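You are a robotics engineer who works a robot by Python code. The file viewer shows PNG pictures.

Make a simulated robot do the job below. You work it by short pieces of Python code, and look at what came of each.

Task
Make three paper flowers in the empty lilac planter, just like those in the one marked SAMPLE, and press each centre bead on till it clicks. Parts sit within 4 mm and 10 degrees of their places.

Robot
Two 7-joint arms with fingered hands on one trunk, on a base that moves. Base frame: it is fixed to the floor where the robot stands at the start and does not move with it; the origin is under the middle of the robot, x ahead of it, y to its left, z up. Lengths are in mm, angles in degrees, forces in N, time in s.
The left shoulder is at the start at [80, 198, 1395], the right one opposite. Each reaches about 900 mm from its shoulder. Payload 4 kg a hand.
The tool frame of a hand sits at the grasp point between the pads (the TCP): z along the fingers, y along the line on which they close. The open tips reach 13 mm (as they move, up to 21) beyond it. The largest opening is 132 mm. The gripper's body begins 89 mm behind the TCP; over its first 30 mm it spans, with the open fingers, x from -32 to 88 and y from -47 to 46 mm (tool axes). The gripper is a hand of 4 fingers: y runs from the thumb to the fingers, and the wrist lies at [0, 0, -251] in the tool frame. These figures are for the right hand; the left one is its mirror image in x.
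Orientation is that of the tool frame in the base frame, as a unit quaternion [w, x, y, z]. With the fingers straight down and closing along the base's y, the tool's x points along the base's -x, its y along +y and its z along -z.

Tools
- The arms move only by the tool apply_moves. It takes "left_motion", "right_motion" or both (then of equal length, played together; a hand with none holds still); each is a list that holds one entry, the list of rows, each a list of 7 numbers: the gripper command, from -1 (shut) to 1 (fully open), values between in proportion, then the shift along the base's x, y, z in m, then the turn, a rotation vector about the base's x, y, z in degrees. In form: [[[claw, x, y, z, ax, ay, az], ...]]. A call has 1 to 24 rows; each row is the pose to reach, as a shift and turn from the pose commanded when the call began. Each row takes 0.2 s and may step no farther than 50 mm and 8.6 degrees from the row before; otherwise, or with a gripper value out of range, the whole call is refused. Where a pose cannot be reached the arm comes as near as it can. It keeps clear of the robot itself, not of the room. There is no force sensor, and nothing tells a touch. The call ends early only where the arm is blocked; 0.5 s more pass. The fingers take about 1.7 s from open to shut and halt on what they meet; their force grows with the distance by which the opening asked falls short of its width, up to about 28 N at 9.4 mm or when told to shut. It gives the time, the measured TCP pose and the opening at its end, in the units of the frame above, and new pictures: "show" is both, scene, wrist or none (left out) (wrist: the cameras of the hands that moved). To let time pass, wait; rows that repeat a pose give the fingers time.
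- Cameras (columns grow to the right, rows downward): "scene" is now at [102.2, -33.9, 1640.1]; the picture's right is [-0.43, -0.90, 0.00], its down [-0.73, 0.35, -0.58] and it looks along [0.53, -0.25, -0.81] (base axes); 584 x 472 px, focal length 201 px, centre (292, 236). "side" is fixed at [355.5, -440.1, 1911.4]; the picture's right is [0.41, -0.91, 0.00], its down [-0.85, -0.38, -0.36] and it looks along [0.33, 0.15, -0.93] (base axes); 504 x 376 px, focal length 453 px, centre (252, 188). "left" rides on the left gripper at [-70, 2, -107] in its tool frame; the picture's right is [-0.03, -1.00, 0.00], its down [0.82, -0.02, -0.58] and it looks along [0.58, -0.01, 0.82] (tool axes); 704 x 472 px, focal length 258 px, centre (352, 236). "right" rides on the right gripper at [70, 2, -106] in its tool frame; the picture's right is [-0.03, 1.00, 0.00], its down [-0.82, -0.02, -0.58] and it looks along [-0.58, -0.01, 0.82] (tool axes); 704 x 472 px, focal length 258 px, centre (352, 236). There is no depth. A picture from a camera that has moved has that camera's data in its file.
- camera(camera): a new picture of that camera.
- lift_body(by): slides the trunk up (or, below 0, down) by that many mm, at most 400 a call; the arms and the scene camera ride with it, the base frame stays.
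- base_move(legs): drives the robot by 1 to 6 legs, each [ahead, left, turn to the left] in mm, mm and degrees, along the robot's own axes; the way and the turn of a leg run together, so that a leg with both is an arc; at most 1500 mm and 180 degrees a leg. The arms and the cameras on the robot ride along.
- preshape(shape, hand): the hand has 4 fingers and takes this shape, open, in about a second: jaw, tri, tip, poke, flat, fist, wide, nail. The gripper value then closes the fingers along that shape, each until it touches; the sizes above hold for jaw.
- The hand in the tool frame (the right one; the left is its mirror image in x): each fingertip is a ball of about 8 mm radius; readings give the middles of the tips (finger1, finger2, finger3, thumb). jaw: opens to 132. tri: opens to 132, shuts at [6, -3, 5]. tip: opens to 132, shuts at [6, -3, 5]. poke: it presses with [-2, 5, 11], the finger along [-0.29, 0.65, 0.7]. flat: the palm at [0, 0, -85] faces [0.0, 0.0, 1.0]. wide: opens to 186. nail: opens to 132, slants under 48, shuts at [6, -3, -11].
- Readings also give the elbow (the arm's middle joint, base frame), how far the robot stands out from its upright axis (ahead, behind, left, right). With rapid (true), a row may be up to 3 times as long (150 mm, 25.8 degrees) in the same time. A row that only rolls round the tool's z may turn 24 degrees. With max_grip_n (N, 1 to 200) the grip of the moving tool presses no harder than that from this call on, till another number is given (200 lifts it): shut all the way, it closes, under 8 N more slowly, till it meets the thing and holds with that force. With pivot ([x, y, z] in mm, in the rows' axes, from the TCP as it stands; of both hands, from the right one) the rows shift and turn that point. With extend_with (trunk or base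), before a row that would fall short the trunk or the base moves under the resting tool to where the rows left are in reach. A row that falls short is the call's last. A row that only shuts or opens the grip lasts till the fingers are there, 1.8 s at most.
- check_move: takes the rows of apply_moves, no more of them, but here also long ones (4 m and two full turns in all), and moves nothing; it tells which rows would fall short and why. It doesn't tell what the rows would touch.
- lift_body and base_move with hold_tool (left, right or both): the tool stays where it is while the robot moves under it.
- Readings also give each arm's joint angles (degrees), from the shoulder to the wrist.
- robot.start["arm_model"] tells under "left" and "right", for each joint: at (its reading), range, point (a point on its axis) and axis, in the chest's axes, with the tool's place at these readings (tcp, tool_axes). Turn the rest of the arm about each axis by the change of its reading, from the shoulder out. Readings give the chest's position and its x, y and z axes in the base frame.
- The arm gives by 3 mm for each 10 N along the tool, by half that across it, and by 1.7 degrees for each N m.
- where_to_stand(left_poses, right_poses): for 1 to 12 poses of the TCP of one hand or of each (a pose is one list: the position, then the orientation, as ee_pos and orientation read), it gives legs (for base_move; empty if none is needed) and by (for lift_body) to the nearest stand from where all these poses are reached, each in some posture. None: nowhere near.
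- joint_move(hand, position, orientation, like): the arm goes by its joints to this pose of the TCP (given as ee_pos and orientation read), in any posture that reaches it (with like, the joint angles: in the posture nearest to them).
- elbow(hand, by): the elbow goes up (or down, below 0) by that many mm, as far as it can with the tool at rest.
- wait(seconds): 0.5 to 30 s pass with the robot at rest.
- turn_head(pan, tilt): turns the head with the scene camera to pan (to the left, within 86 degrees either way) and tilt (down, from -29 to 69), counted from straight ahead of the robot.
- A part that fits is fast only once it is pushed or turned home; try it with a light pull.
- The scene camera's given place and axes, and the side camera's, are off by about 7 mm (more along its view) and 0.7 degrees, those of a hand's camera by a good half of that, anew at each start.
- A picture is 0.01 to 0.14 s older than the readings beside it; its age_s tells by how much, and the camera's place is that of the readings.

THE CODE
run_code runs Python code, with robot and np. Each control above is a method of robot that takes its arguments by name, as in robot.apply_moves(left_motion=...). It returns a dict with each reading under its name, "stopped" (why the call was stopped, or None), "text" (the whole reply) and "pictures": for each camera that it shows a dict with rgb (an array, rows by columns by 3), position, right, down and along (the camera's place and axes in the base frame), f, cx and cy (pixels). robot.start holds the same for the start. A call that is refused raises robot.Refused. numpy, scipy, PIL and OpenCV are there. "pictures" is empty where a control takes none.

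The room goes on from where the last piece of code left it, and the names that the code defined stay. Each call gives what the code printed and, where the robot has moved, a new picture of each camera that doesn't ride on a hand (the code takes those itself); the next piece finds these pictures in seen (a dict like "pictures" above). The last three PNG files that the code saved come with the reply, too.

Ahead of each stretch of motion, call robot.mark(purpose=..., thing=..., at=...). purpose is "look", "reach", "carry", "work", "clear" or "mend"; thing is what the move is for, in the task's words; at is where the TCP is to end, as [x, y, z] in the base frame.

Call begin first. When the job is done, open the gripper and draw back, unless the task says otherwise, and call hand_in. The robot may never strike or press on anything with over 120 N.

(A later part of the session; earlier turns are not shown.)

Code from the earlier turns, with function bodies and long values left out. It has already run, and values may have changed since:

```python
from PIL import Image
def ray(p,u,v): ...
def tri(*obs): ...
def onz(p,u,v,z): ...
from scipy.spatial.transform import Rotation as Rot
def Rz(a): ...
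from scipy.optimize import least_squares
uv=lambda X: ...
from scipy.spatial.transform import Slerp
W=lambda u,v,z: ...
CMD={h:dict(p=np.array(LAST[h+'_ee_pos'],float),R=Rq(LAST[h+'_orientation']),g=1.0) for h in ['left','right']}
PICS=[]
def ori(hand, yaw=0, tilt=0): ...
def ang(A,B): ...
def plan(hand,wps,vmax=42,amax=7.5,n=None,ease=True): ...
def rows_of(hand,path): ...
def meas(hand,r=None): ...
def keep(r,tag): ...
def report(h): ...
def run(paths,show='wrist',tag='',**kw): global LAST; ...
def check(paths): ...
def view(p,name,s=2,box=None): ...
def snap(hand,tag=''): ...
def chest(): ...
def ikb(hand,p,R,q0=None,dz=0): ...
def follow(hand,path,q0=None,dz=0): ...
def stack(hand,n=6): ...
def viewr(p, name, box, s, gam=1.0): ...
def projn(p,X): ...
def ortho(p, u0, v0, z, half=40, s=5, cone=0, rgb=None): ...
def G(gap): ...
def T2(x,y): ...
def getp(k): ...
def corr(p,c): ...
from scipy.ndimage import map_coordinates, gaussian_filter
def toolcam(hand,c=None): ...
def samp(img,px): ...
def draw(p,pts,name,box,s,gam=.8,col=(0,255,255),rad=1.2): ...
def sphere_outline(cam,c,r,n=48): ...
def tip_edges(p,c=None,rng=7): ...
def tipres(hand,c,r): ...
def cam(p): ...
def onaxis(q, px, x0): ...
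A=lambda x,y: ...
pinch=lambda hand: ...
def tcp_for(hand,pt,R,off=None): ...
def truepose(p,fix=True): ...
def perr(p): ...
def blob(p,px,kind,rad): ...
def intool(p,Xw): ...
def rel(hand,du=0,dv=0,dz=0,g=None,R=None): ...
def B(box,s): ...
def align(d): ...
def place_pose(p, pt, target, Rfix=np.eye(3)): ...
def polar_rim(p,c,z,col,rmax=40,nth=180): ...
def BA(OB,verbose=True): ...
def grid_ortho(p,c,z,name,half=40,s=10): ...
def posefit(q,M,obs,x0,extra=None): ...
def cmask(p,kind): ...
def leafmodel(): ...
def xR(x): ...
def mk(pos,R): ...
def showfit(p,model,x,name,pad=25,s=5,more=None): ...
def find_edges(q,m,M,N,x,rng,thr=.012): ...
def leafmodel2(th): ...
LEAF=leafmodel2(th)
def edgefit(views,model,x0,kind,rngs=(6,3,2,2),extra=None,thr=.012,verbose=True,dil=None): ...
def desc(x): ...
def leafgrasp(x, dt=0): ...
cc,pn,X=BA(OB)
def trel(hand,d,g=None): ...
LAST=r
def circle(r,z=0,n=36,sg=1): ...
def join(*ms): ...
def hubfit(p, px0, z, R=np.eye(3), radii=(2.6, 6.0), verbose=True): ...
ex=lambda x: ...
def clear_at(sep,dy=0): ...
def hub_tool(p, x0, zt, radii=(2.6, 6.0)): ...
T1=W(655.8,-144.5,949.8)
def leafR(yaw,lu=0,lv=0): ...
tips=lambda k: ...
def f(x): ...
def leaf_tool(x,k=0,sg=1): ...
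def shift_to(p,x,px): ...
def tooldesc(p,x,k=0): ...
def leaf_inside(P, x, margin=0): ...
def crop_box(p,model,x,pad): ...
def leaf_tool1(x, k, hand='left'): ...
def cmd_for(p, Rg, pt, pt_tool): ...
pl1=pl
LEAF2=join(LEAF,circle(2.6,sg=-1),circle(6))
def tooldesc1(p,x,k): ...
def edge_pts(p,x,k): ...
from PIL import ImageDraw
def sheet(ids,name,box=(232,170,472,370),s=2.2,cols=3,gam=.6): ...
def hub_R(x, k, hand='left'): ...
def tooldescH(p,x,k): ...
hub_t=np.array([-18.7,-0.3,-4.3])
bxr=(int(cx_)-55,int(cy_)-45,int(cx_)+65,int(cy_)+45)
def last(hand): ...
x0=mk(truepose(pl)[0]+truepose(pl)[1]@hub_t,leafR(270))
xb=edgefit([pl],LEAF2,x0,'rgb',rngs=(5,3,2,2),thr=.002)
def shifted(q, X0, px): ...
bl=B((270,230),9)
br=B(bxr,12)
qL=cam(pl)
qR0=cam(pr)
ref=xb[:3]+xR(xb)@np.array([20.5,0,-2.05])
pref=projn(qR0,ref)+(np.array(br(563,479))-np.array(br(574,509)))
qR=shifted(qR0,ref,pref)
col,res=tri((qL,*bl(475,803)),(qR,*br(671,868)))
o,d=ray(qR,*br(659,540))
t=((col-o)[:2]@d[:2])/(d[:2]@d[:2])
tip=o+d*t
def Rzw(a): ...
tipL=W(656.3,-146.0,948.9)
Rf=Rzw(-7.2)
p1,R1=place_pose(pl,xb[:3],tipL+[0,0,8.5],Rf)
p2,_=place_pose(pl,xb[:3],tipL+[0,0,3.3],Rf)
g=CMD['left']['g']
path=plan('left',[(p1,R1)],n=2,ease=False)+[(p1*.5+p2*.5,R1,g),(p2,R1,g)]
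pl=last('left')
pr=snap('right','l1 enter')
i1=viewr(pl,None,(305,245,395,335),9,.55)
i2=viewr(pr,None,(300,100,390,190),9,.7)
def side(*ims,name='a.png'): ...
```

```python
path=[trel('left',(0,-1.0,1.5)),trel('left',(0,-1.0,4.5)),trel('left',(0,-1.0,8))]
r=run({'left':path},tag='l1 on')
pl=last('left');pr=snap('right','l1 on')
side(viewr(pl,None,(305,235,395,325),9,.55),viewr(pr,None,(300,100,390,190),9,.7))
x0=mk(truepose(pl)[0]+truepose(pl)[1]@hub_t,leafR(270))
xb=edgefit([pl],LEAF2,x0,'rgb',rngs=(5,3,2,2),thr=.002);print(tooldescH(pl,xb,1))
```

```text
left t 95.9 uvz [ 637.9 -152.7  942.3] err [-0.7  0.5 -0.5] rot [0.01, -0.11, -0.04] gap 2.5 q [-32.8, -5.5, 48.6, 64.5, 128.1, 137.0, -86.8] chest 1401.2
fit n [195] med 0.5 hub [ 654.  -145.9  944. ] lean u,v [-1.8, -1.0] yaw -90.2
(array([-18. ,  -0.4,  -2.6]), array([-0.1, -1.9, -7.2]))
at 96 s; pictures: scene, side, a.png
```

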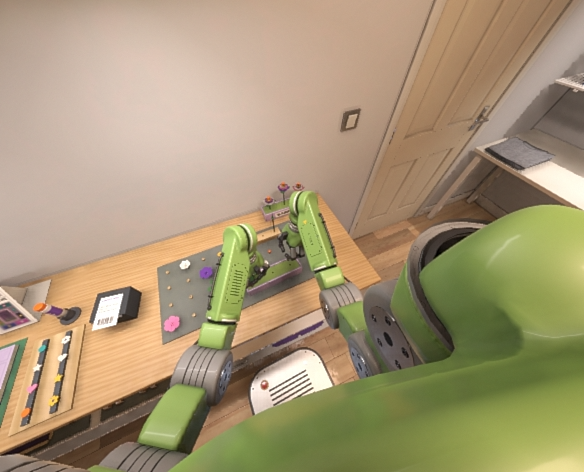

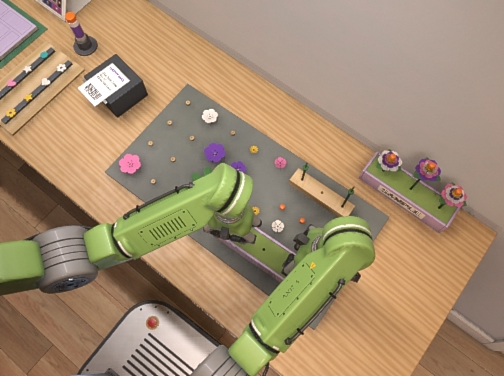

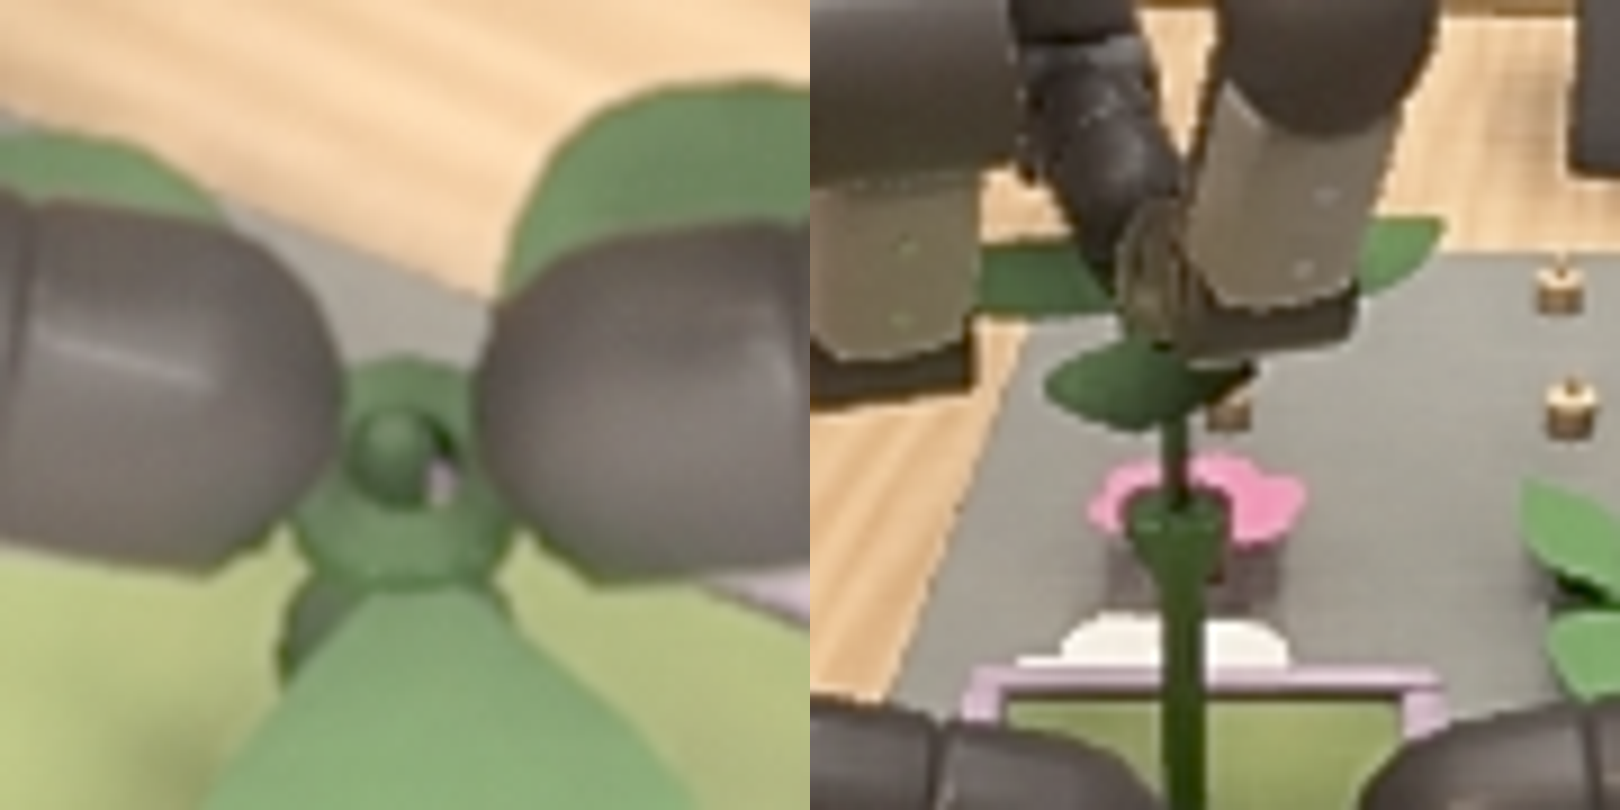

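```python
path=[trel('left',(0,-0.7,5)),trel('left',(0,-0.8,12)),trel('left',(0,-0.8,17.5))]
r=run({'left':path},tag='l1 low')
pa=last('left')
robot.mark(purpose='clear',thing='leaves on the first stem',at=(CMD['left']['p']+[0,0,30]).tolist())
path=[trel('left',(0,0,0),G(18)),trel('left',(0,0,-12),G(26)),trel('left',(0,0,-30),G(36))]
r=run({'left':path},tag='l1 released',max_grip_n=200)
pl=last('left');pr=snap('right','l1 released')
side(viewr(pa,None,(290,220,410,340),5,.55),viewr(pl,None,(270,230,430,390),4,.6),viewr(pr,None,(295,100,395,200),6,.7))
x0=mk(T1-[0,0,24.5],leafR(270));xb=edgefit([pl],LEAF,x0,'rgb',rngs=(6,4,3,2,2),thr=.002)
view(pl,'b.png',2)
```

```text
left t 97.0 uvz [ 637.6 -152.5  924.8] err [-1.3  1.5 -0.5] rot [0.01, -0.11, -0.04] gap 2.5 q [-32.8, -4.6, 45.2, 64.7, 130.8, 133.1, -84.0] chest 1401.2
left t 98.9 uvz [ 638.8 -152.1  956.2] err [-0.1  1.9  0.9] rot [-0.1, -0.12, -0.04] gap 33.2 q [-32.8, -5.9, 51.0, 64.0, 126.0, 139.9, -88.9] chest 1401.1
fit n [165] med 0.34 hub [ 655.8 -145.2  924.2] lean u,v [0.8, 0.7] yaw -89.8
at 99 s; pictures: scene, side, a.png, b.png
```

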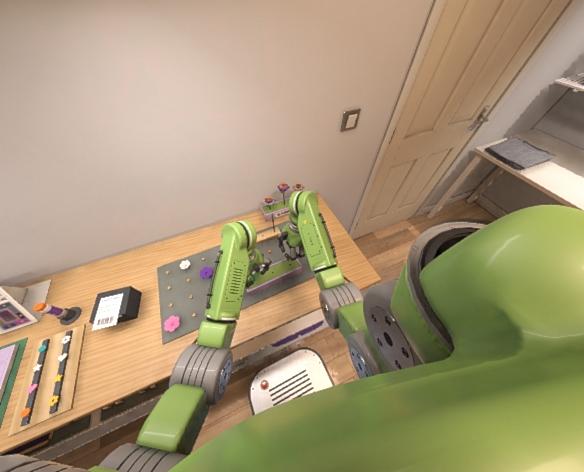

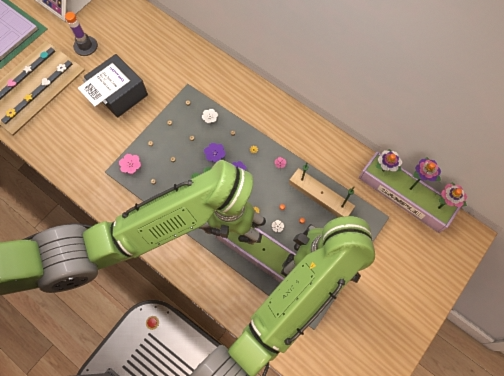

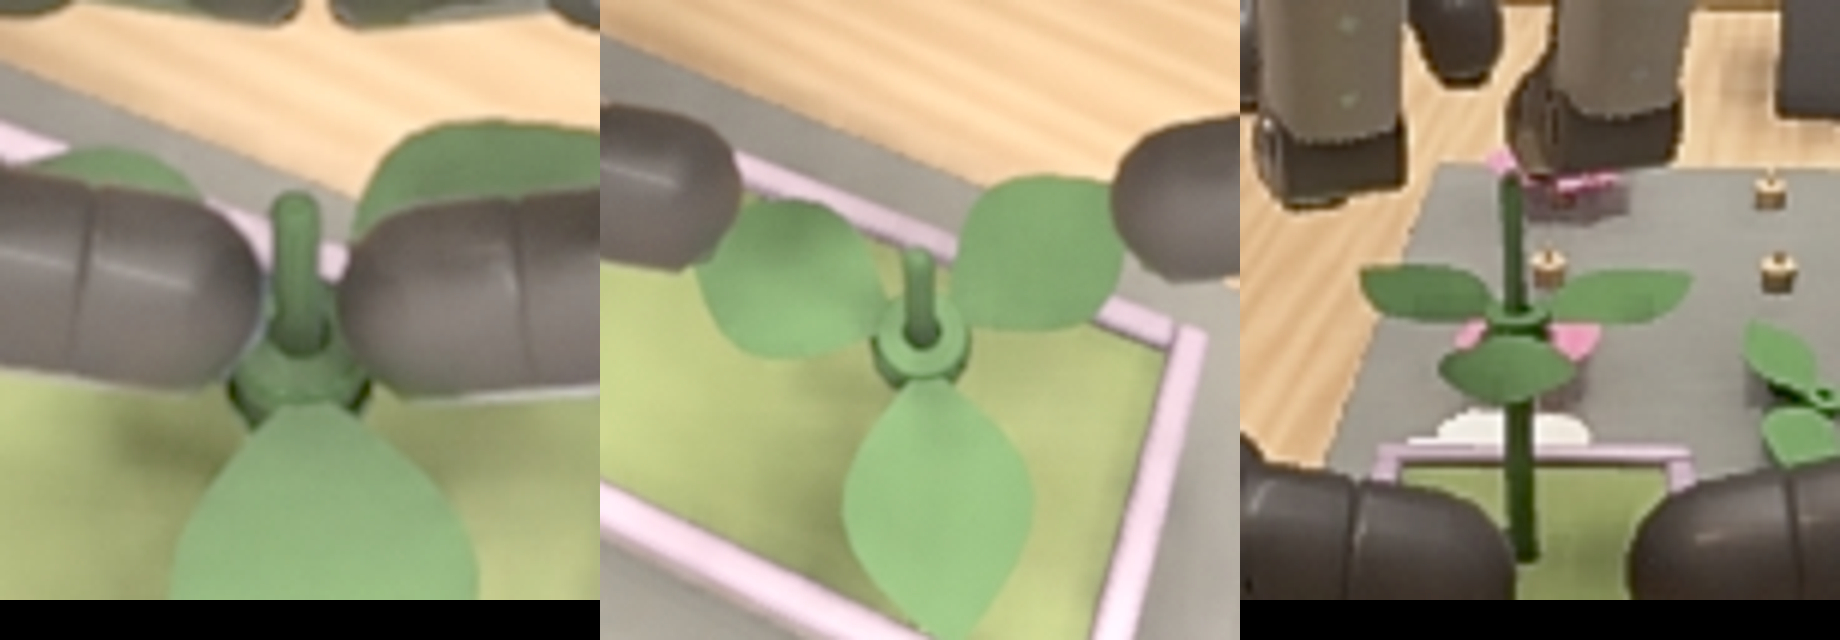

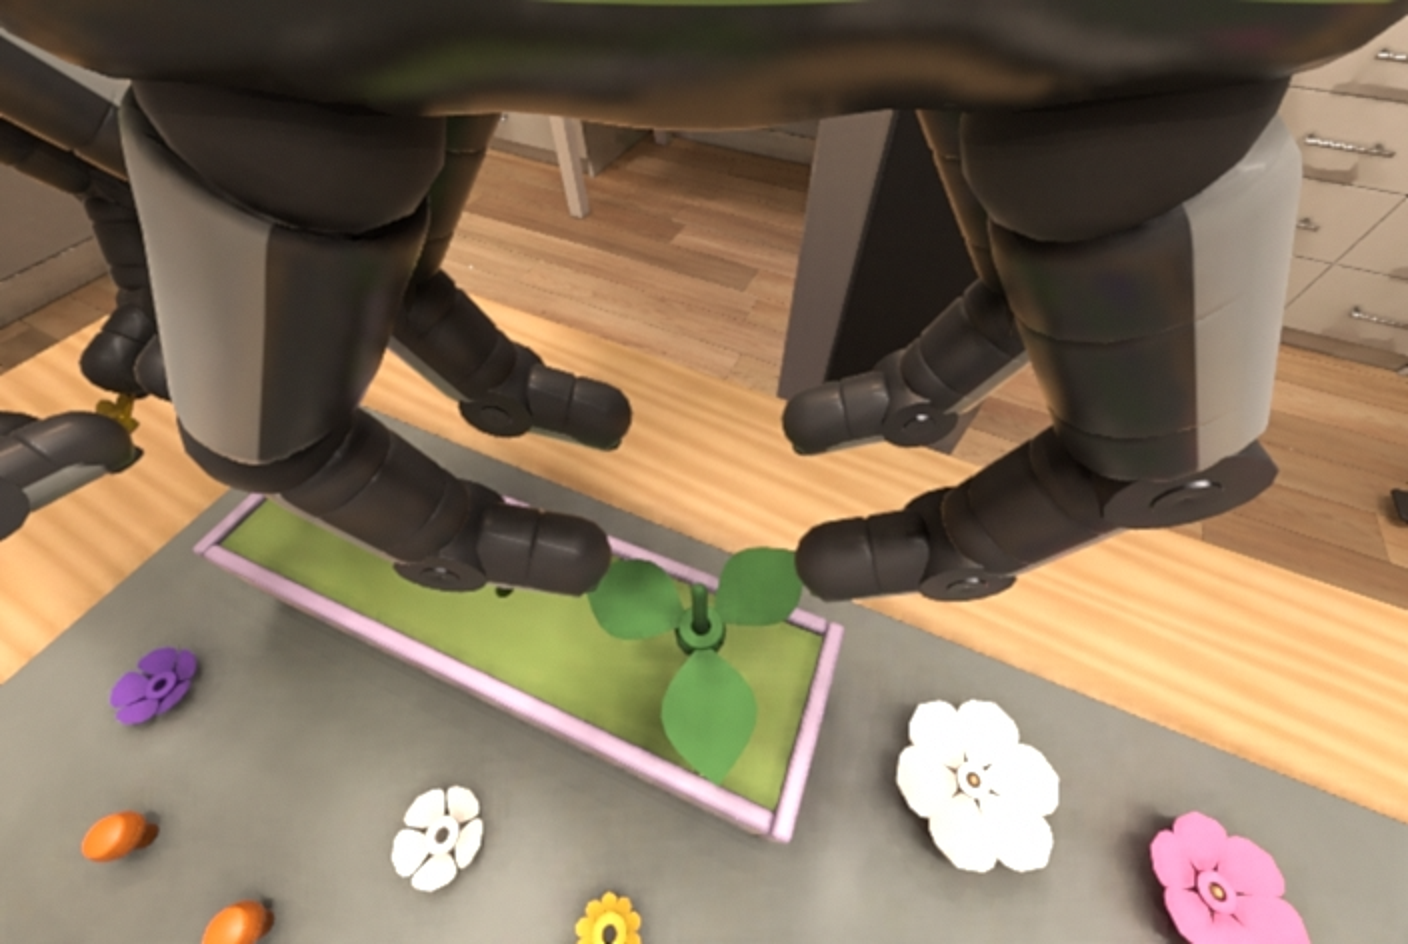

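```python
def vis(name_pt,hand=None,maxd=260):
    out=[]
    for p in PICS:
        q=cam(p);d=name_pt-q['position'];z=d@q['along']
        if z<40 or np.linalg.norm(d)>maxd: continue
        px=projn(q,name_pt)
        if 30<px[0]<674 and 30<px[1]<400: out.append((p['i'],round(np.linalg.norm(d)),round(np.degrees(np.arcsin(-d[2]/np.linalg.norm(d))))))
    return out
print('purpL',vis(W(797,35,839)));print('purpM',vis(W(797,-42.4,839)));print('whiteL',vis(W(640.6,-43.4,839)))
def orthos(ids,u0,v0,z,half,s,cone,name='a.png',cols=4,gam=.7):
    ims=[]
    for i in ids:
        a=Image.fromarray((255*(ortho(cam(PICS[i]),u0,v0,z,half,s,cone,rgb=PICS[i]['rgb'])/255.)**gam).astype(np.uint8));ImageDraw.Draw(a).text((4,4),str(i),fill=(255,255,0));ims.append(a)
    w,h=ims[0].size;im=Image.new('RGB',(w*min(cols,len(ims)),h*((len(ims)+cols-1)//cols)))
    for j,a in enumerate(ims): im.paste(a,(w*(j%cols),h*(j//cols)))
    im.save(name)
orthos([32,38,39,56,58,69,71,pl1['i']],797,35,834,36,6,.35)
```

```text
purpL [(60, 156, 44), (61, 156, 44), (63, 147, 41), (64, 148, 41), (65, 152, 43), (69, 96, 68)]
purpM [(22, 151, 53), (23, 137, 49), (24, 139, 48), (25, 161, 55), (27, 161, 55), (29, 134, 63), (30, 135, 63), (69, 134, 42), (78, 130, 54), (79, 125, 50), (80, 123, 51), (81, 130, 54)]
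whiteL [(1, 255, 81), (22, 150, 53), (23, 136, 49), (24, 135, 50), (25, 158, 57), (27, 158, 57), (29, 155, 51), (30, 156, 51), (32, 193, 31), (34, 178, 28), (35, 180, 29), (37, 184, 29), (38, 215, 39), (39, 201, 33), (40, 201, 33), (41, 193, 30), (43, 194, 30), (44, 194, 30), (45, 194, 30), (46, 194, 30), (47, 198, 32), (48, 198, 32), (50, 198, 32), (56, 201, 35), (57, 201, 35), (58, 196, 40), (59, 196, 40), (68, 251, 61), (69, 229, 23), (71, 189, 29), (72, 181, 27), (73, 181, 27), (75, 181, 27), (77, 170, 35), (78, 195, 32), (79, 191, 30), (80, 189, 30), (81, 195, 33), (82, 233, 70), (84, 238, 65), (86, 229, 64), (88, 214, 63), (89, 241, 66)]
at 99 s; pictures: a.png
```

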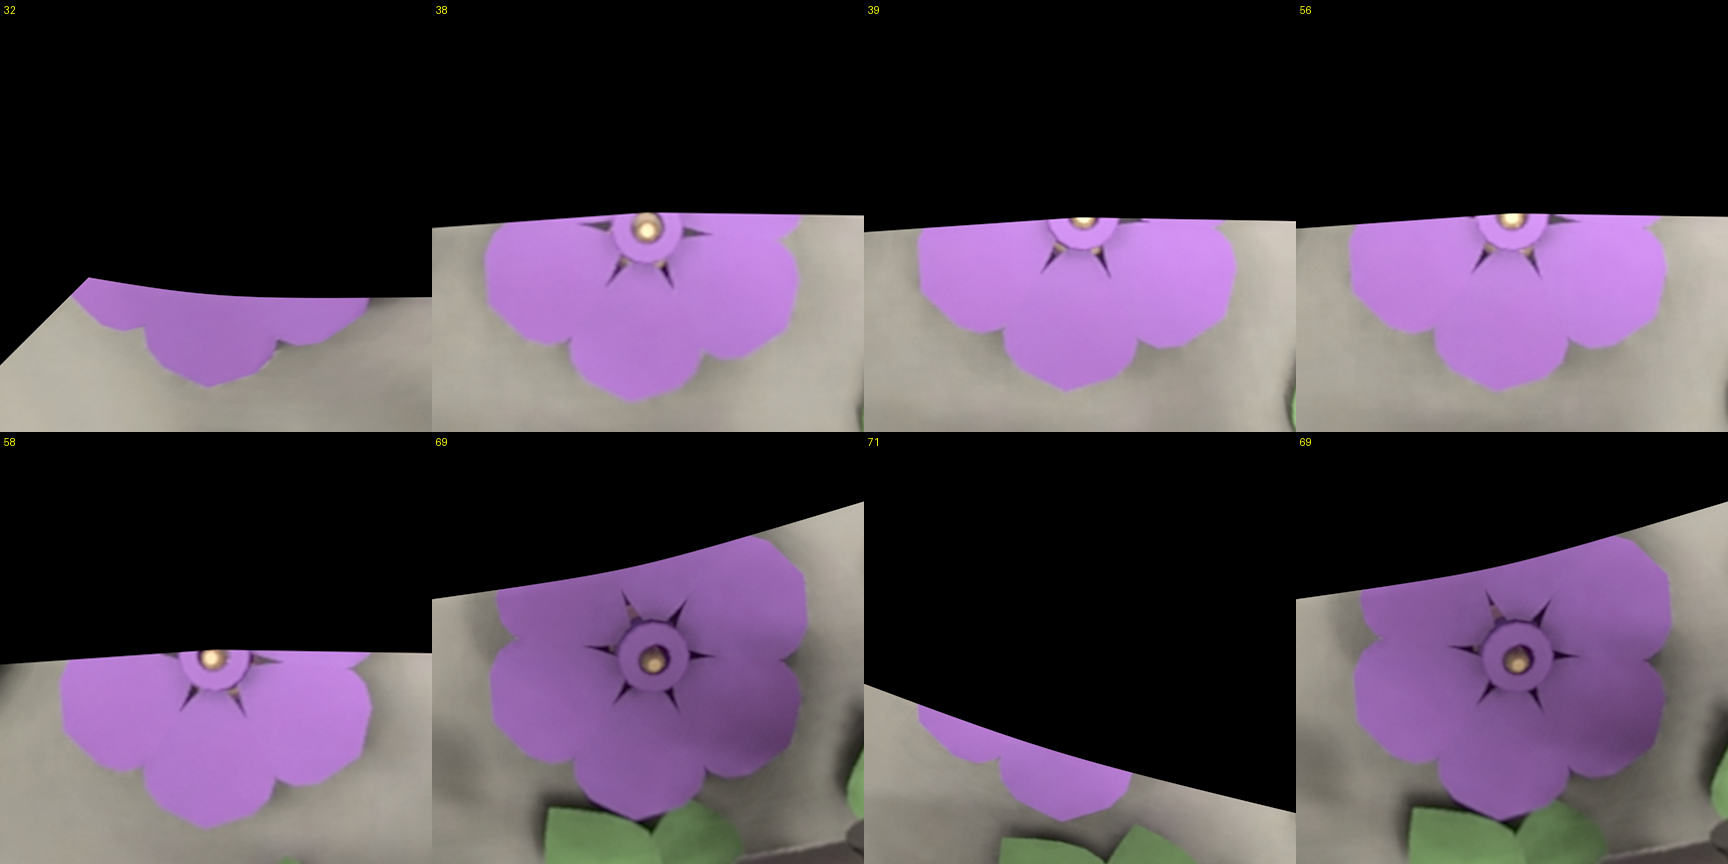

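```python
def petal_model(n,rk,zk,kn=(0,.25,.5,.72,.88,1.),m=11,hub=True):
    h=np.pi/n;t=np.linspace(-.93,.93,m*2)
    def P(t):
        r_=np.interp(np.abs(t),kn,rk);z_=zk[0]+zk[1]*(r_-rk[0])+zk[2]*(r_*np.sin(t*h)/10)**2;return np.c_[r_*np.cos(t*h),r_*np.sin(t*h),z_]
    M0=P(t);T_=P(t+.01)-P(t-.01);N0=np.c_[T_[:,1],-T_[:,0],0*t];N0/=np.linalg.norm(N0,axis=1)[:,None]
    mod=join(*[(M0@Rz(360/n*k).T,N0@Rz(360/n*k).T) for k in range(n)])
    return join(mod,circle(2.6,sg=-1,n=24),circle(6,n=24)) if hub else mod
def shapefit(n,groups,rk,zk,iters=(4,3,2,2),thr=.003):
    # groups: list of (pictures, x0)
    views=[(PICS[i],g) for g,(ids,x0) in enumerate(groups) for i in ids]
    imgs=[gaussian_filter(p['rgb'].astype(float),(.5,.5,0))/255 for p,g in views];cams=[cam(p) for p,g in views]
    v=np.r_[rk,zk,np.concatenate([x0 for _,x0 in groups]),np.zeros(3*len(views))];ng=len(groups);v0=v.copy()
    def un(v): return petal_model(n,v[:6],v[6:9]),v[9:9+6*ng].reshape(ng,6),v[9+6*ng:].reshape(-1,3)
    for rng in iters:
        (M,N),xs,ds=un(v)
        data=[find_edges(q,im,M,N,xs[g]+np.r_[ds[j],0,0,0],rng,thr) for j,((p,g),q,im) in enumerate(zip(views,cams,imgs))]
        def f(v):
            (M,N),xs,ds=un(v)
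            e=[((projn(q,M@xR(xs[g]).T+xs[g][:3]+ds[j])-e_)*n_).sum(1)[ok] for j,((p,g),q,(ok,e_,n_)) in enumerate(zip(views,cams,data))]
            return np.concatenate(e+[ds.ravel()*.6,(v[6:9]-v0[6:9])*[.1,1,.5]])
        s=least_squares(f,v,loss='cauchy',f_scale=.5);v=s.x
    print('rk',np.round(v[:6],2).tolist(),'zk',np.round(v[6:9]*[1,10,1],1).tolist(),'med',np.median(np.abs(s.fun)).round(2))
    mod,xs,ds=un(v)
    for x_ in xs: print(desc(x_))
    return v[:6],v[6:9],xs,[xs[g]+np.r_[ds[j],0,0,0] for j,(p,g) in enumerate(views)],views
rkL,zkL,xsL,xv,vw=shapefit(6,[([38,39,56,58,69],mk(W(797,35,838.7),leafR(-5))),([22,23,29,32,38,68,77,82,86,88,89],mk(W(640.6,-43.4,838.7),leafR(0)))],[28.5,27.6,26.8,25.3,23.6,22],[5.3,.35,0])
LARGE=petal_model(6,rkL,zkL)
side(*[showfit(vw[j][0],LARGE,xv[j],None,pad=8,s=s_) for j,s_ in((4,2.6),(5,4),(8,5),(15,5))])
```

```text
rk [30.53, 29.28, 28.69, 27.38, 25.77, 23.33] zk [3.8, 2.1, -0.2] med 0.19
hub [796.7  34.7 834.9] lean u,v [0.6, -0.1] yaw -4.7
hub [636.2 -42.6 833.7] lean u,v [0.6, 0.2] yaw -4.6
at 99 s; pictures: none, as the robot has not moved
```

```python
ims=[showfit(vw[j][0],LARGE,xv[j],None,pad=8,s=s_) for j,s_ in((4,2.6),(5,4),(8,5),(15,5))]
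print([a.size for a in ims]);side(*ims,name='b.png')
for j,(p,g) in enumerate(vw): print(p['i'],np.round(uv(xv[j][:3]),1),end='; ')
```

```text
[(556, 634), (612, 560), (455, 280), (485, 515)]
38 [795.4  34.8 832.9]; 39 [797.5  34.4 835.8]; 56 [797.4  35.  835.3]; 58 [796.2  36.1 832.3]; 69 [794.9  33.8 834.6]; 22 [636.7 -45.2 833.6]; 23 [637.4 -44.5 834.7]; 29 [636.2 -44.6 833.7]; 32 [633.7 -43.4 834.8]; 38 [632.5 -47.3 834. ]; 68 [635.7 -41.7 830.9]; 77 [634.9 -44.6 836.5]; 82 [639.3 -41.7 829.6]; 86 [637.8 -40.7 830.1]; 88 [637.4 -40.5 832.2]; 89 [638.8 -39.8 829.7];
at 99 s; pictures: none, as the robot has not moved
```

```python
def shapefit(n,groups,rk,zk,iters=(4,3,2,2),thr=.003,anch=8.):
    views=[(PICS[i],g) for g,(ids,x0) in enumerate(groups) for i in ids]
    imgs=[gaussian_filter(p['rgb'].astype(float),(.5,.5,0))/255 for p,g in views];cams=[cam(p) for p,g in views]
    v=np.r_[rk,zk,np.concatenate([x0 for _,x0 in groups]),np.zeros(3*len(views))];ng=len(groups);v0=v.copy()
    def un(v): return petal_model(n,v[:6],v[6:9]),v[9:9+6*ng].reshape(ng,6),v[9+6*ng:].reshape(-1,3)
    for rng in iters:
        (M,N),xs,ds=un(v);nh=len(M)-48
        data=[find_edges(q,im,M,N,xs[g]+np.r_[ds[j],0,0,0],rng,thr) for j,((p,g),q,im) in enumerate(zip(views,cams,imgs))]
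        def f(v):
            (M,N),xs,ds=un(v)
            e=[((projn(q,M@xR(xs[g]).T+xs[g][:3]+ds[j])-e_)*n_).sum(1)[ok] for j,((p,g),q,(ok,e_,n_)) in enumerate(zip(views,cams,data))]
            e=np.concatenate(e);e=np.sign(e)*np.sqrt(np.log1p((e/.5)**2))*.5
            return np.concatenate([e,ds.ravel()*1.5,(v[6:9]-v0[6:9])*[.1,1,.5],((xs-un(v0)[1])[:,:3]*[1,1,anch]).ravel()*2])
        s=least_squares(f,v);v=s.x
    print('rk',np.round(v[:6],2).tolist(),'zk',np.round(v[6:9]*[1,10,1],1).tolist(),'med',np.median(np.abs(s.fun)).round(2))
    mod,xs,ds=un(v)
    for x_ in xs: print(desc(x_))
    return v[:6],v[6:9],xs,[xs[g]+np.r_[ds[j],0,0,0] for j,(p,g) in enumerate(views)],views
rkL,zkL,xsL,xv,vw=shapefit(6,[([38,39,56,58,69],mk(W(797,35,838.7),leafR(-5))),([22,23,29,32,38,68,77,82,86,88,89],mk(W(640.6,-43.4,838.7),leafR(-4)))],[28.5,27.6,26.8,25.3,23.6,22],[5.3,.35,0])
LARGE=petal_model(6,rkL,zkL)
side(*[showfit(vw[j][0],LARGE,xv[j],None,pad=8,s=s_) for j,s_ in((4,2.2),(5,3.5),(8,4.5),(15,4.5))],name='a.png')
orthos([22,29,69,78,79,81,10,12],797,-42.4,831.5,30,6,.7,name='b.png')
```

```text
rk [29.41, 28.21, 27.64, 26.37, 24.83, 22.49] zk [3.6, 2.2, -0.2] med 0.2
hub [796.3  35.  838.7] lean u,v [0.5, 0.4] yaw -4.6
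hub [639.9 -43.6 838.7] lean u,v [0.6, 0.1] yaw -4.6
at 99 s; pictures: a.png, b.png
```

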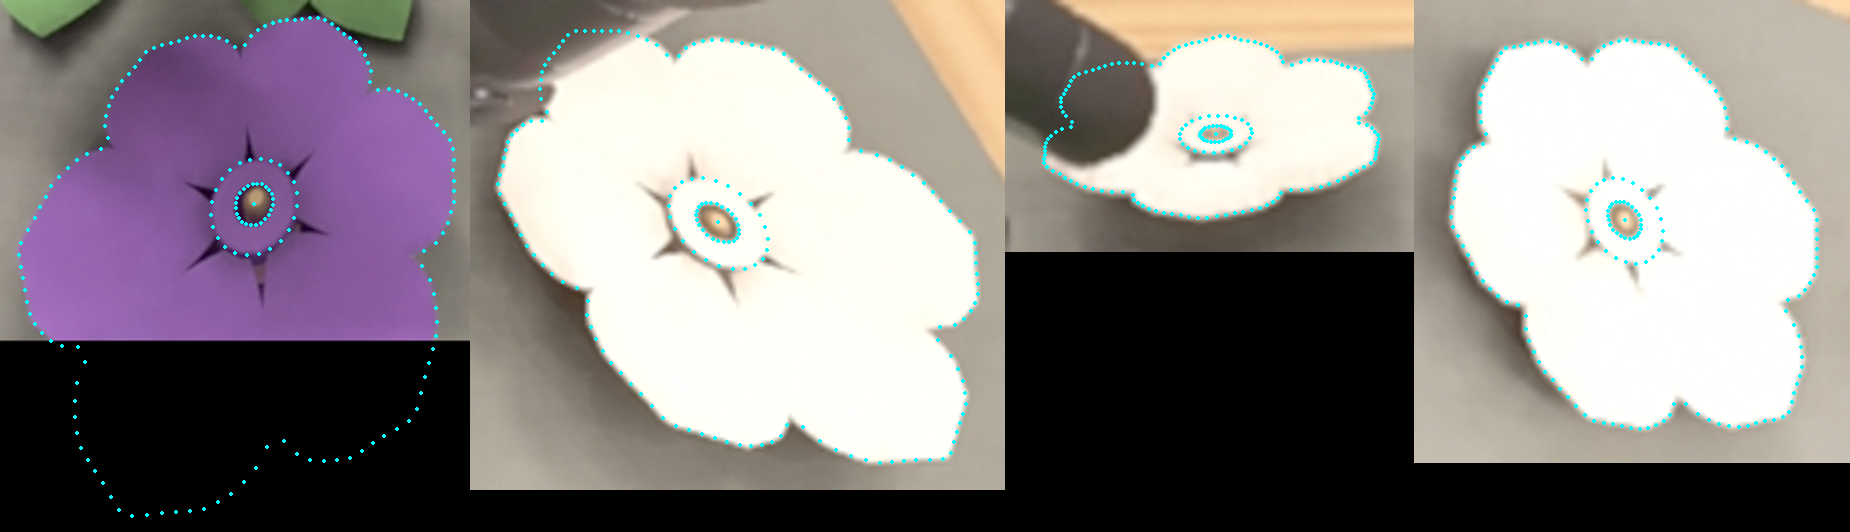

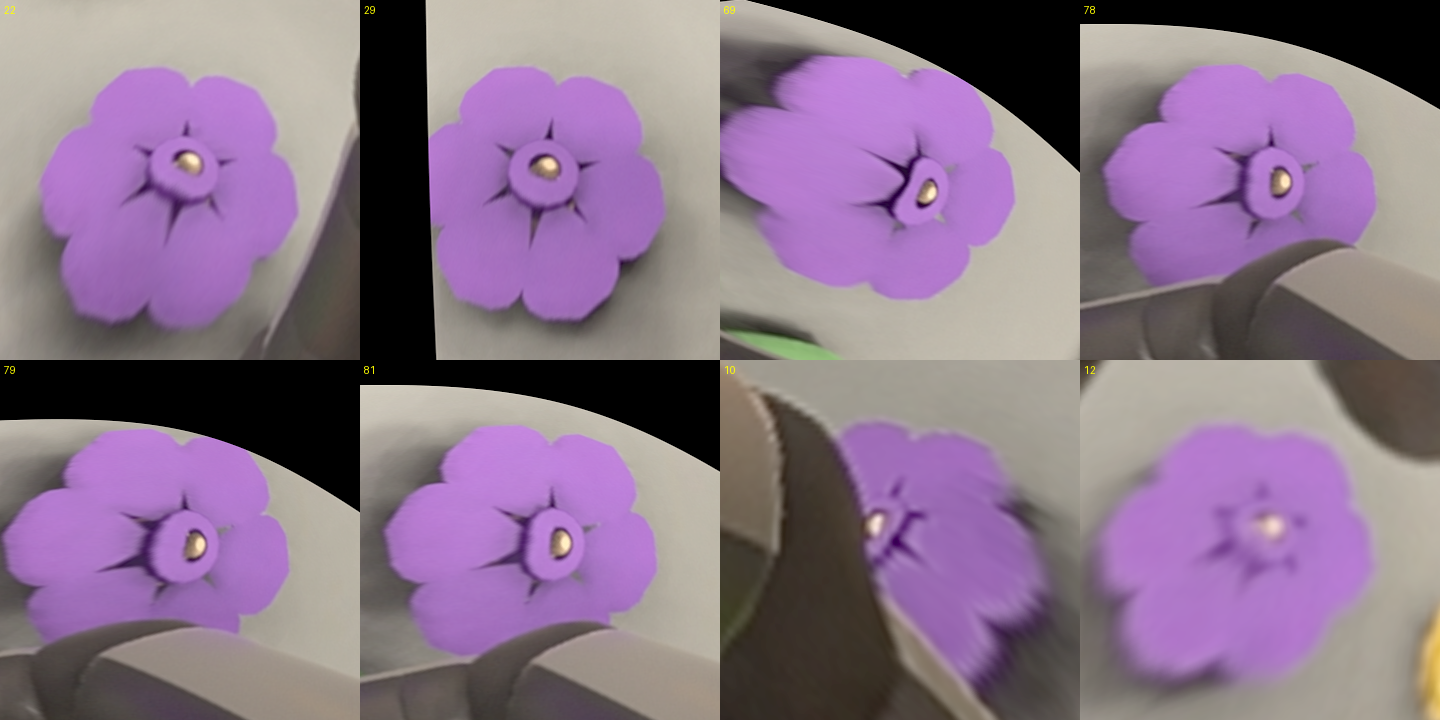

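```python
rkM,zkM,xsM,xv,vw=shapefit(6,[([22,29,69,78,79,81],mk(W(797,-42.4,838.7),leafR(85))),([39,41,60,63,68,69,78,89],mk(W(640.3,35.1,838.7),leafR(85)))],[21.5,20.7,20.2,19.3,18.2,16.8],[4.5,.4,0],iters=(6,4,3,2,2))
MID=petal_model(6,rkM,zkM)
i1=[showfit(vw[j][0],MID,xv[j],None,pad=8,s=s_) for j,s_ in((0,3.5),(2,2.5),(8,6),(10,5))]
side(*i1,name='a.png')
print('purpS',vis(W(744.4,-356.8,832)));print('whiteS',vis(W(736,-213,832)));print('pinkS',vis(W(880,-117.7,832),maxd=330))
```

```text
rk [22.35, 21.55, 21.14, 20.32, 19.2, 17.42] zk [3.9, 3.0, -0.3] med 0.2
hub [796.4 -42.4 838.7] lean u,v [-0.2, 0.7] yaw 80.2
hub [639.2  34.4 838.7] lean u,v [1.0, 0.1] yaw 80.5
purpS [(21, 221, 70), (26, 221, 70), (28, 221, 70), (31, 221, 70), (33, 221, 71), (36, 221, 71), (42, 221, 71), (49, 221, 71), (51, 158, 52), (52, 135, 53), (53, 136, 53), (54, 136, 53), (55, 141, 55), (62, 141, 55), (66, 141, 55), (67, 221, 69), (70, 222, 69), (74, 221, 69), (76, 221, 69), (83, 221, 69), (85, 221, 69), (87, 221, 69), (90, 221, 69)]
whiteS [(6, 254, 50), (7, 253, 50), (11, 253, 75), (13, 251, 74), (15, 240, 74), (17, 223, 73), (19, 226, 73), (22, 251, 30), (23, 241, 27), (24, 242, 27), (25, 255, 33), (27, 255, 33), (29, 224, 35), (30, 225, 35), (52, 250, 26), (53, 251, 25), (54, 251, 25), (55, 253, 27), (62, 253, 27), (66, 253, 27), (82, 254, 63), (84, 243, 67), (86, 235, 66), (88, 219, 64), (89, 247, 67)]
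pinkS [(6, 276, 45), (7, 276, 45), (15, 328, 45), (17, 315, 42), (19, 318, 43), (22, 239, 32), (23, 229, 29), (24, 231, 28), (25, 245, 34), (27, 245, 34), (29, 210, 37), (30, 211, 37)]
at 99 s; pictures: a.png
```

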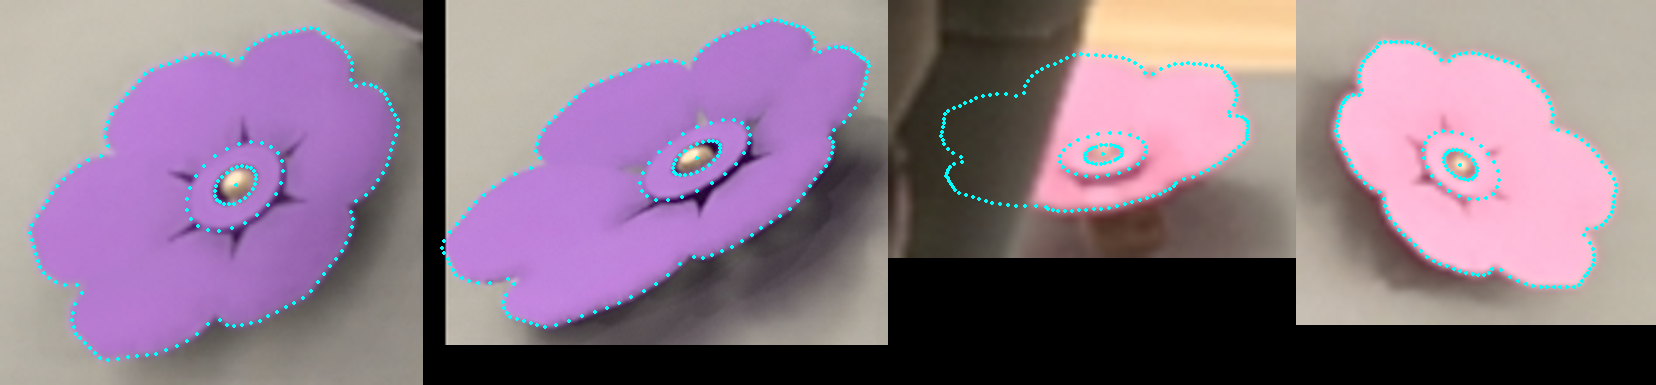

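```python
orthos([21,51,52,55,67,90],744.4,-356.8,828,22,7,.4,name='a.png',cols=6)
print({k:np.round(uv(v),1).tolist() for k,v in X.items()})
for p in PICS[:22]: print(p['i'],p['hand'],p['tag'],np.round(uv(p['position'])),end=' | ')
```

```text
{'S1': [1005.2, -344.4, 950.6], 'S1b': [1004.7, -344.6, 870.7], 'S2': [1002.3, -424.7, 1011.7], 'S2b': [1000.9, -424.5, 871.9], 'S3': [1001.2, -504.8, 981.0], 'S3b': [1000.8, -505.0, 871.1], 'b1': [780.9, -193.6, 841.6], 'b2': [781.5, -254.3, 840.9], 'b3': [782.0, -314.1, 841.2], 'h1': [656.0, -145.8, 877.0], 'h2': [658.3, -225.8, 877.0], 'h3': [661.3, -306.3, 878.2], 'l1': [796.5, 113.7, 837.3], 'l2': [718.2, 34.8, 839.0], 'l3': [718.3, -43.0, 839.3], 'matBR': [586.9, -424.8, 825.9], 'matTL': [923.1, 235.1, 826.5], 'matTR': [925.7, -423.2, 827.4], 'pinkL': [638.9, 189.1, 838.7], 'pinkM': [640.2, 35.1, 841.0], 'pinkS': [879.6, -117.6, 832.1], 'purpL': [796.8, 35.2, 839.0], 'purpM': [796.6, -42.2, 839.1], 'purpS': [744.2, -356.7, 832.5], 'st1b': [866.3, -194.2, 857.4], 'st1t': [866.4, -194.2, 961.2], 'st2b': [866.6, -254.9, 858.3], 'st2t': [866.6, -253.0, 929.6], 'st3b': [866.4, -314.2, 858.6], 'st3t': [867.5, -313.0, 991.6], 'whiteL': [640.5, -43.3, 839.3], 'whiteM': [873.9, 113.8, 840.0], 'whiteS': [735.9, -213.0, 831.8], 'y1': [868.9, -39.0, 831.4], 'y2': [786.2, -96.3, 831.8], 'y3': [797.5, -397.1, 832.6], 'y2n': [734.5, -143.7, 831.5]}
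0 right start [ 472. -423. 1092.] | 1 left start [ 654.  -83. 1093.] | 2 right sample [ 762. -407. 1026.] | 3 right sample_tip [ 763. -407. 1026.] | 4 right hover1 [ 848. -340. 1158.] | 5 left hover1 [ 681.  100. 1097.] | 6 right pre_short [ 865. -306. 1023.] | 7 right grip_short [ 865. -305. 1022.] | 8 right over_h1 [ 653. -196. 1084.] | 9 left over_h1 [ 681.  101. 1096.] | 10 right over_h1b [ 653. -196. 1084.] | 11 right over_h1c [ 671. -211. 1072.] | 12 left over_h1c [ 681.  101. 1096.] | 13 right over_h1d [ 668. -209. 1068.] | 14 left over_h1d [ 681.  101. 1096.] | 15 right in_h1 [ 668. -209. 1057.] | 16 left in_h1 [ 681.  101. 1096.] | 17 right home_h1 [ 670. -209. 1040.] | 18 left home_h1 [ 681.  100. 1096.] | 19 right open_h1 [ 668. -208. 1043.] | 20 left open_h1 [ 681.  100. 1096.] | 21 right pre_l3 [ 700. -409. 1036.] |
at 99 s; pictures: a.png
```

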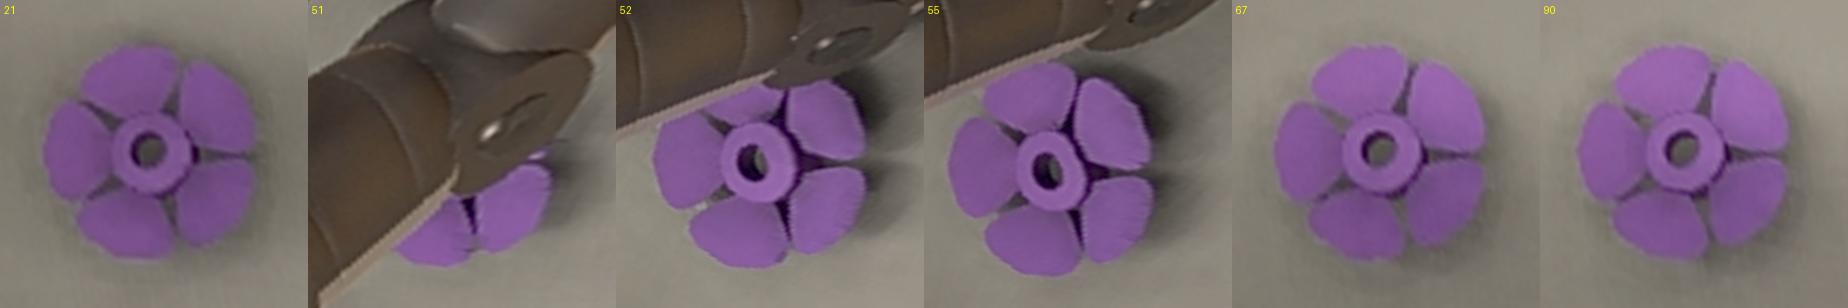

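```python
rkS,zkS,xsS,xv,vw=shapefit(5,[([21,52,55,67,90],mk(W(744.3,-356.7,831.7),leafR(89)))],[15.4,15.2,15,14.9,14.4,12],[3,.45,0],iters=(4,3,2,2))
SMALL=petal_model(5,rkS,zkS)
side(*[showfit(vw[j][0],SMALL,xv[j],None,pad=8,s=s_) for j,s_ in((0,6),(1,5),(2,5),(4,6))],name='a.png')
ims=[]
for i in (2,4,6):
    for k in ('S1','S2','S3'):
        u_,v_,z_=uv(X[k]);a=Image.fromarray(ortho(cam(PICS[i]),u_,v_,z_-27,42,5,0,rgb=PICS[i]['rgb']));ImageDraw.Draw(a).text((4,4),f'{i} {k}',fill=(255,255,0));ims.append(a)
im=Image.new('RGB',(1260,1260))
for j,a in enumerate(ims): im.paste(a,(420*(j%3),420*(j//3)))
im.save('b.png')
orthos([15,17,68,88,89],736,-213,828,22,7,.4,name='c.png',cols=6)
```

```text
rk [15.61, 15.27, 15.16, 14.8, 13.83, 8.47] zk [3.4, 4.9, -0.3] med 0.19
hub [ 744.3 -356.4  831.7] lean u,v [0.6, -0.7] yaw 88.8
at 99 s; pictures: a.png, b.png, c.png
```

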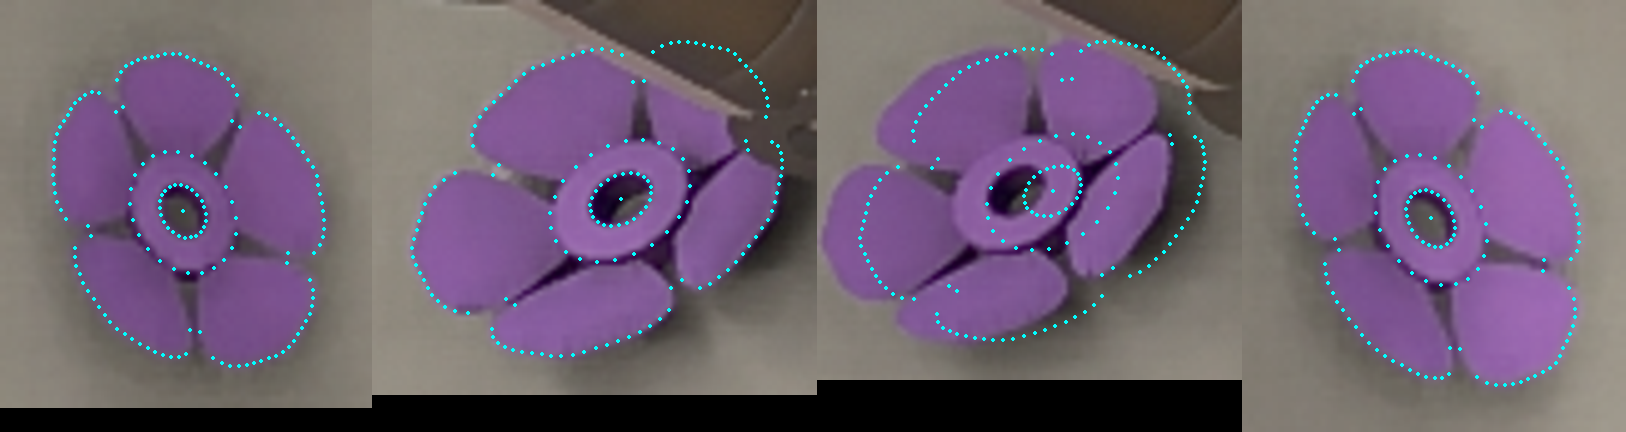

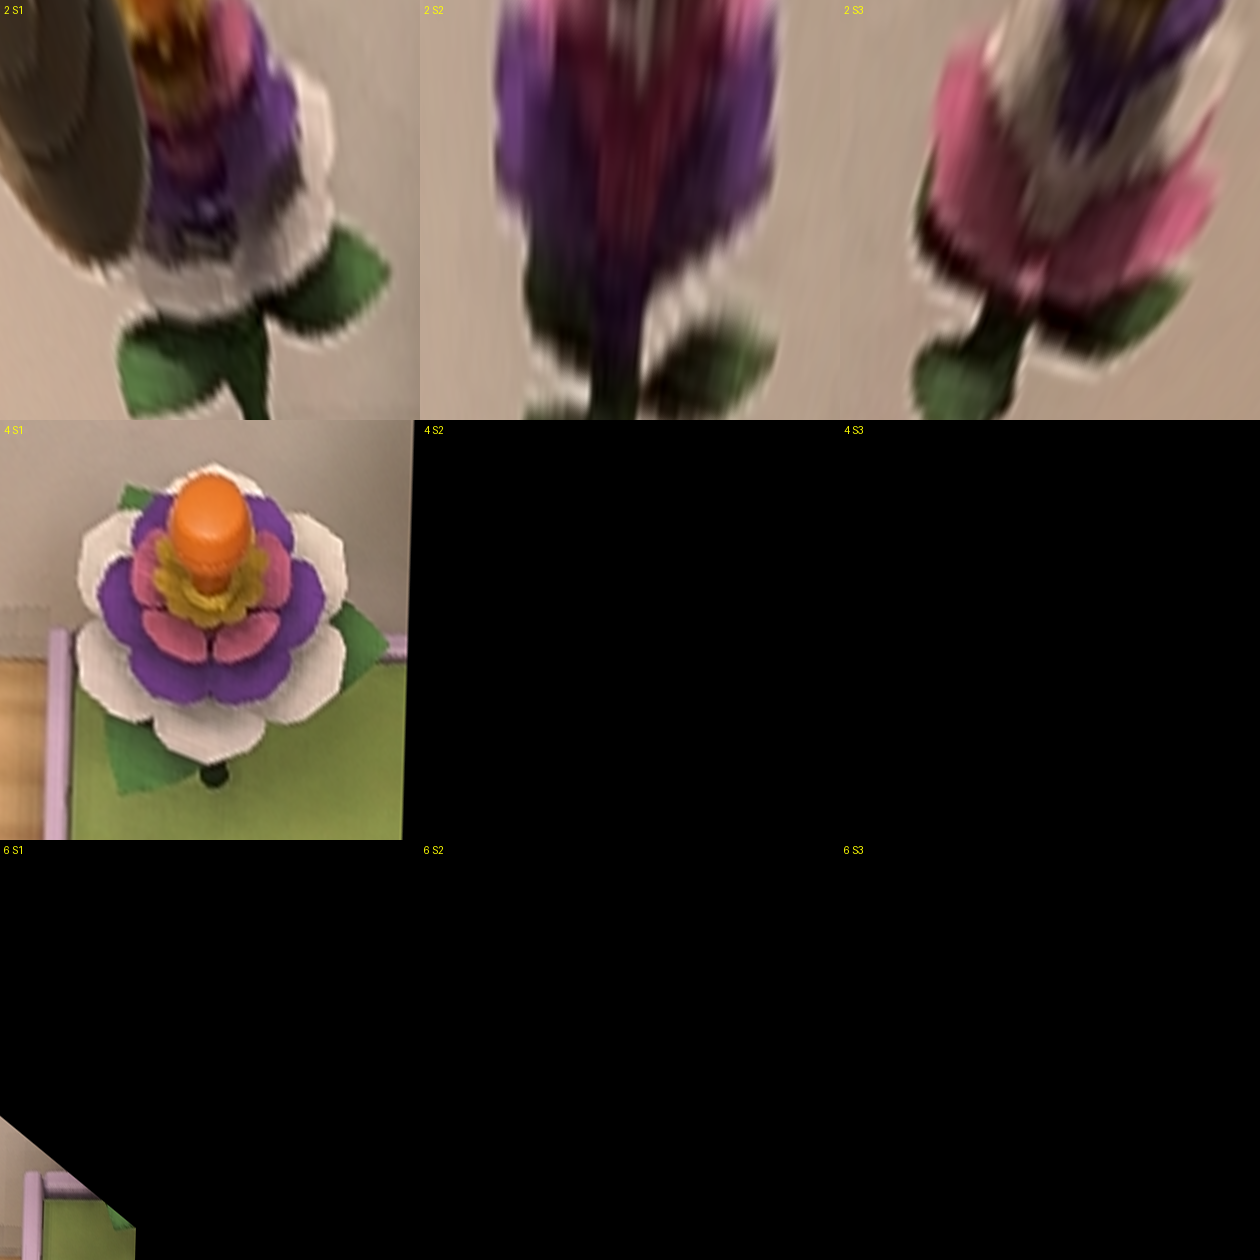

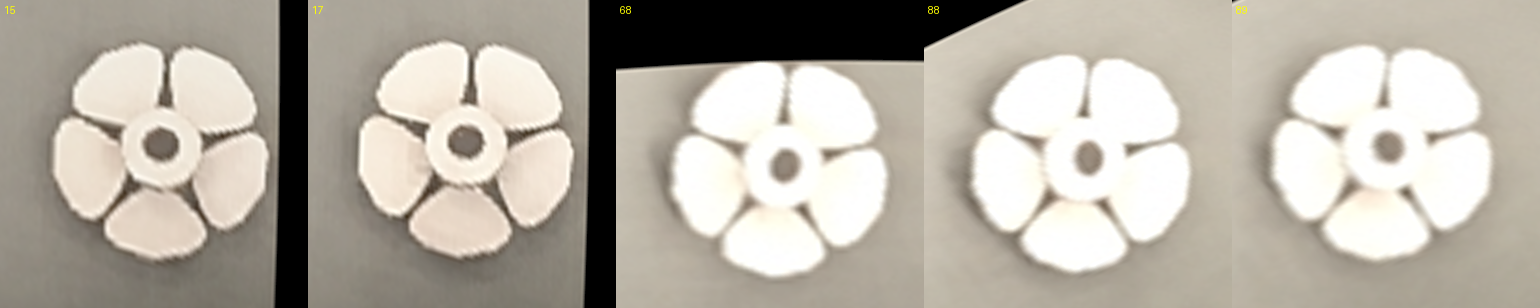

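```python
XW=xsL[1]
Rg=ori('left',265.4,0);goal=W(640.5,-43.4,838.7)+[0,0,12]
c=CMD['left']['p'];sl=Slerp([0,1],Rot.from_matrix([CMD['left']['R'],Rg]))
pL=plan('left',[(W(640,-95,960),sl(.45).as_matrix(),G(42)),(W(640.5,-50,915),sl(.9).as_matrix(),G(45)),(goal,Rg,G(45))],vmax=40,amax=8.3)
print(len(pL));check({'left':pL})
robot.mark(purpose='reach',thing='large white layer',at=(goal-[0,0,24]).tolist())
r=run({'left':pL},tag='wL hover')
pl=last('left')
def fitpart(p,model,x0,rngs=(6,4,3,2,2),level=0,thr=.003,verbose=False):
    R0_=xR(x0)
    ex=(lambda x:level*(xR(x)[:,2]-R0_[:,2])[:2]*57.3) if level else None
    return edgefit(p if isinstance(p,list) else [p],model,x0,'rgb',rngs=rngs,thr=thr,extra=ex,verbose=verbose,dil={'left':0,'right':0})
def tdesc(p,x,n):
    tp,Rt=truepose(p);Rm=xR(x);nz=Rt.T@Rm[:,2];ax=Rt.T@Rm[:,0]
    a=np.degrees(np.arctan2(ax[1],ax[0]));per=360/n
    return f"tool {np.round(Rt.T@(x[:3]-tp),1).tolist()} tilt x,y {np.round(np.degrees(np.arcsin(nz[:2])),1).tolist()} petal from tool x {((a+per/2)%per-per/2):.1f} | {desc(x)}"
xw=fitpart(pl,LARGE,XW);print(tdesc(pl,xw,6),LAST['left_fingertips'])
showfit(pl,LARGE,xw,'a.png',pad=60,s=5)
```

```text
10
10 rows: every row is in reach
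left fingertips at the last pose, as now bent (base frame): [[595.0, -160.0, 862.0], [584.0, -194.0, 862.0], [633.0, -210.0, 862.0], [645.0, -175.0, 862.0]]
left t 101.4 uvz [640.4 -42.4 851.3] err [-0.1  1.   0.6] rot [0.28, 0.2, -0.06] gap 43.8 q [-18.7, -6.6, 28.0, 77.3, 137.6, 122.4, -28.8] chest 1401.2
tool [1.3, -1.2, 10.8] tilt x,y [-0.5, 0.3] petal from tool x -29.9 | hub [639.9 -43.2 839.4] lean u,v [-0.2, 0.4] yaw -4.7 [[-18.3, 29.9, -11.1], [17.9, 30.1, -11.5], [18.2, -29.9, -10.8], [-19.3, -29.4, -11.2]]
at 101 s; pictures: scene, side, a.png
```

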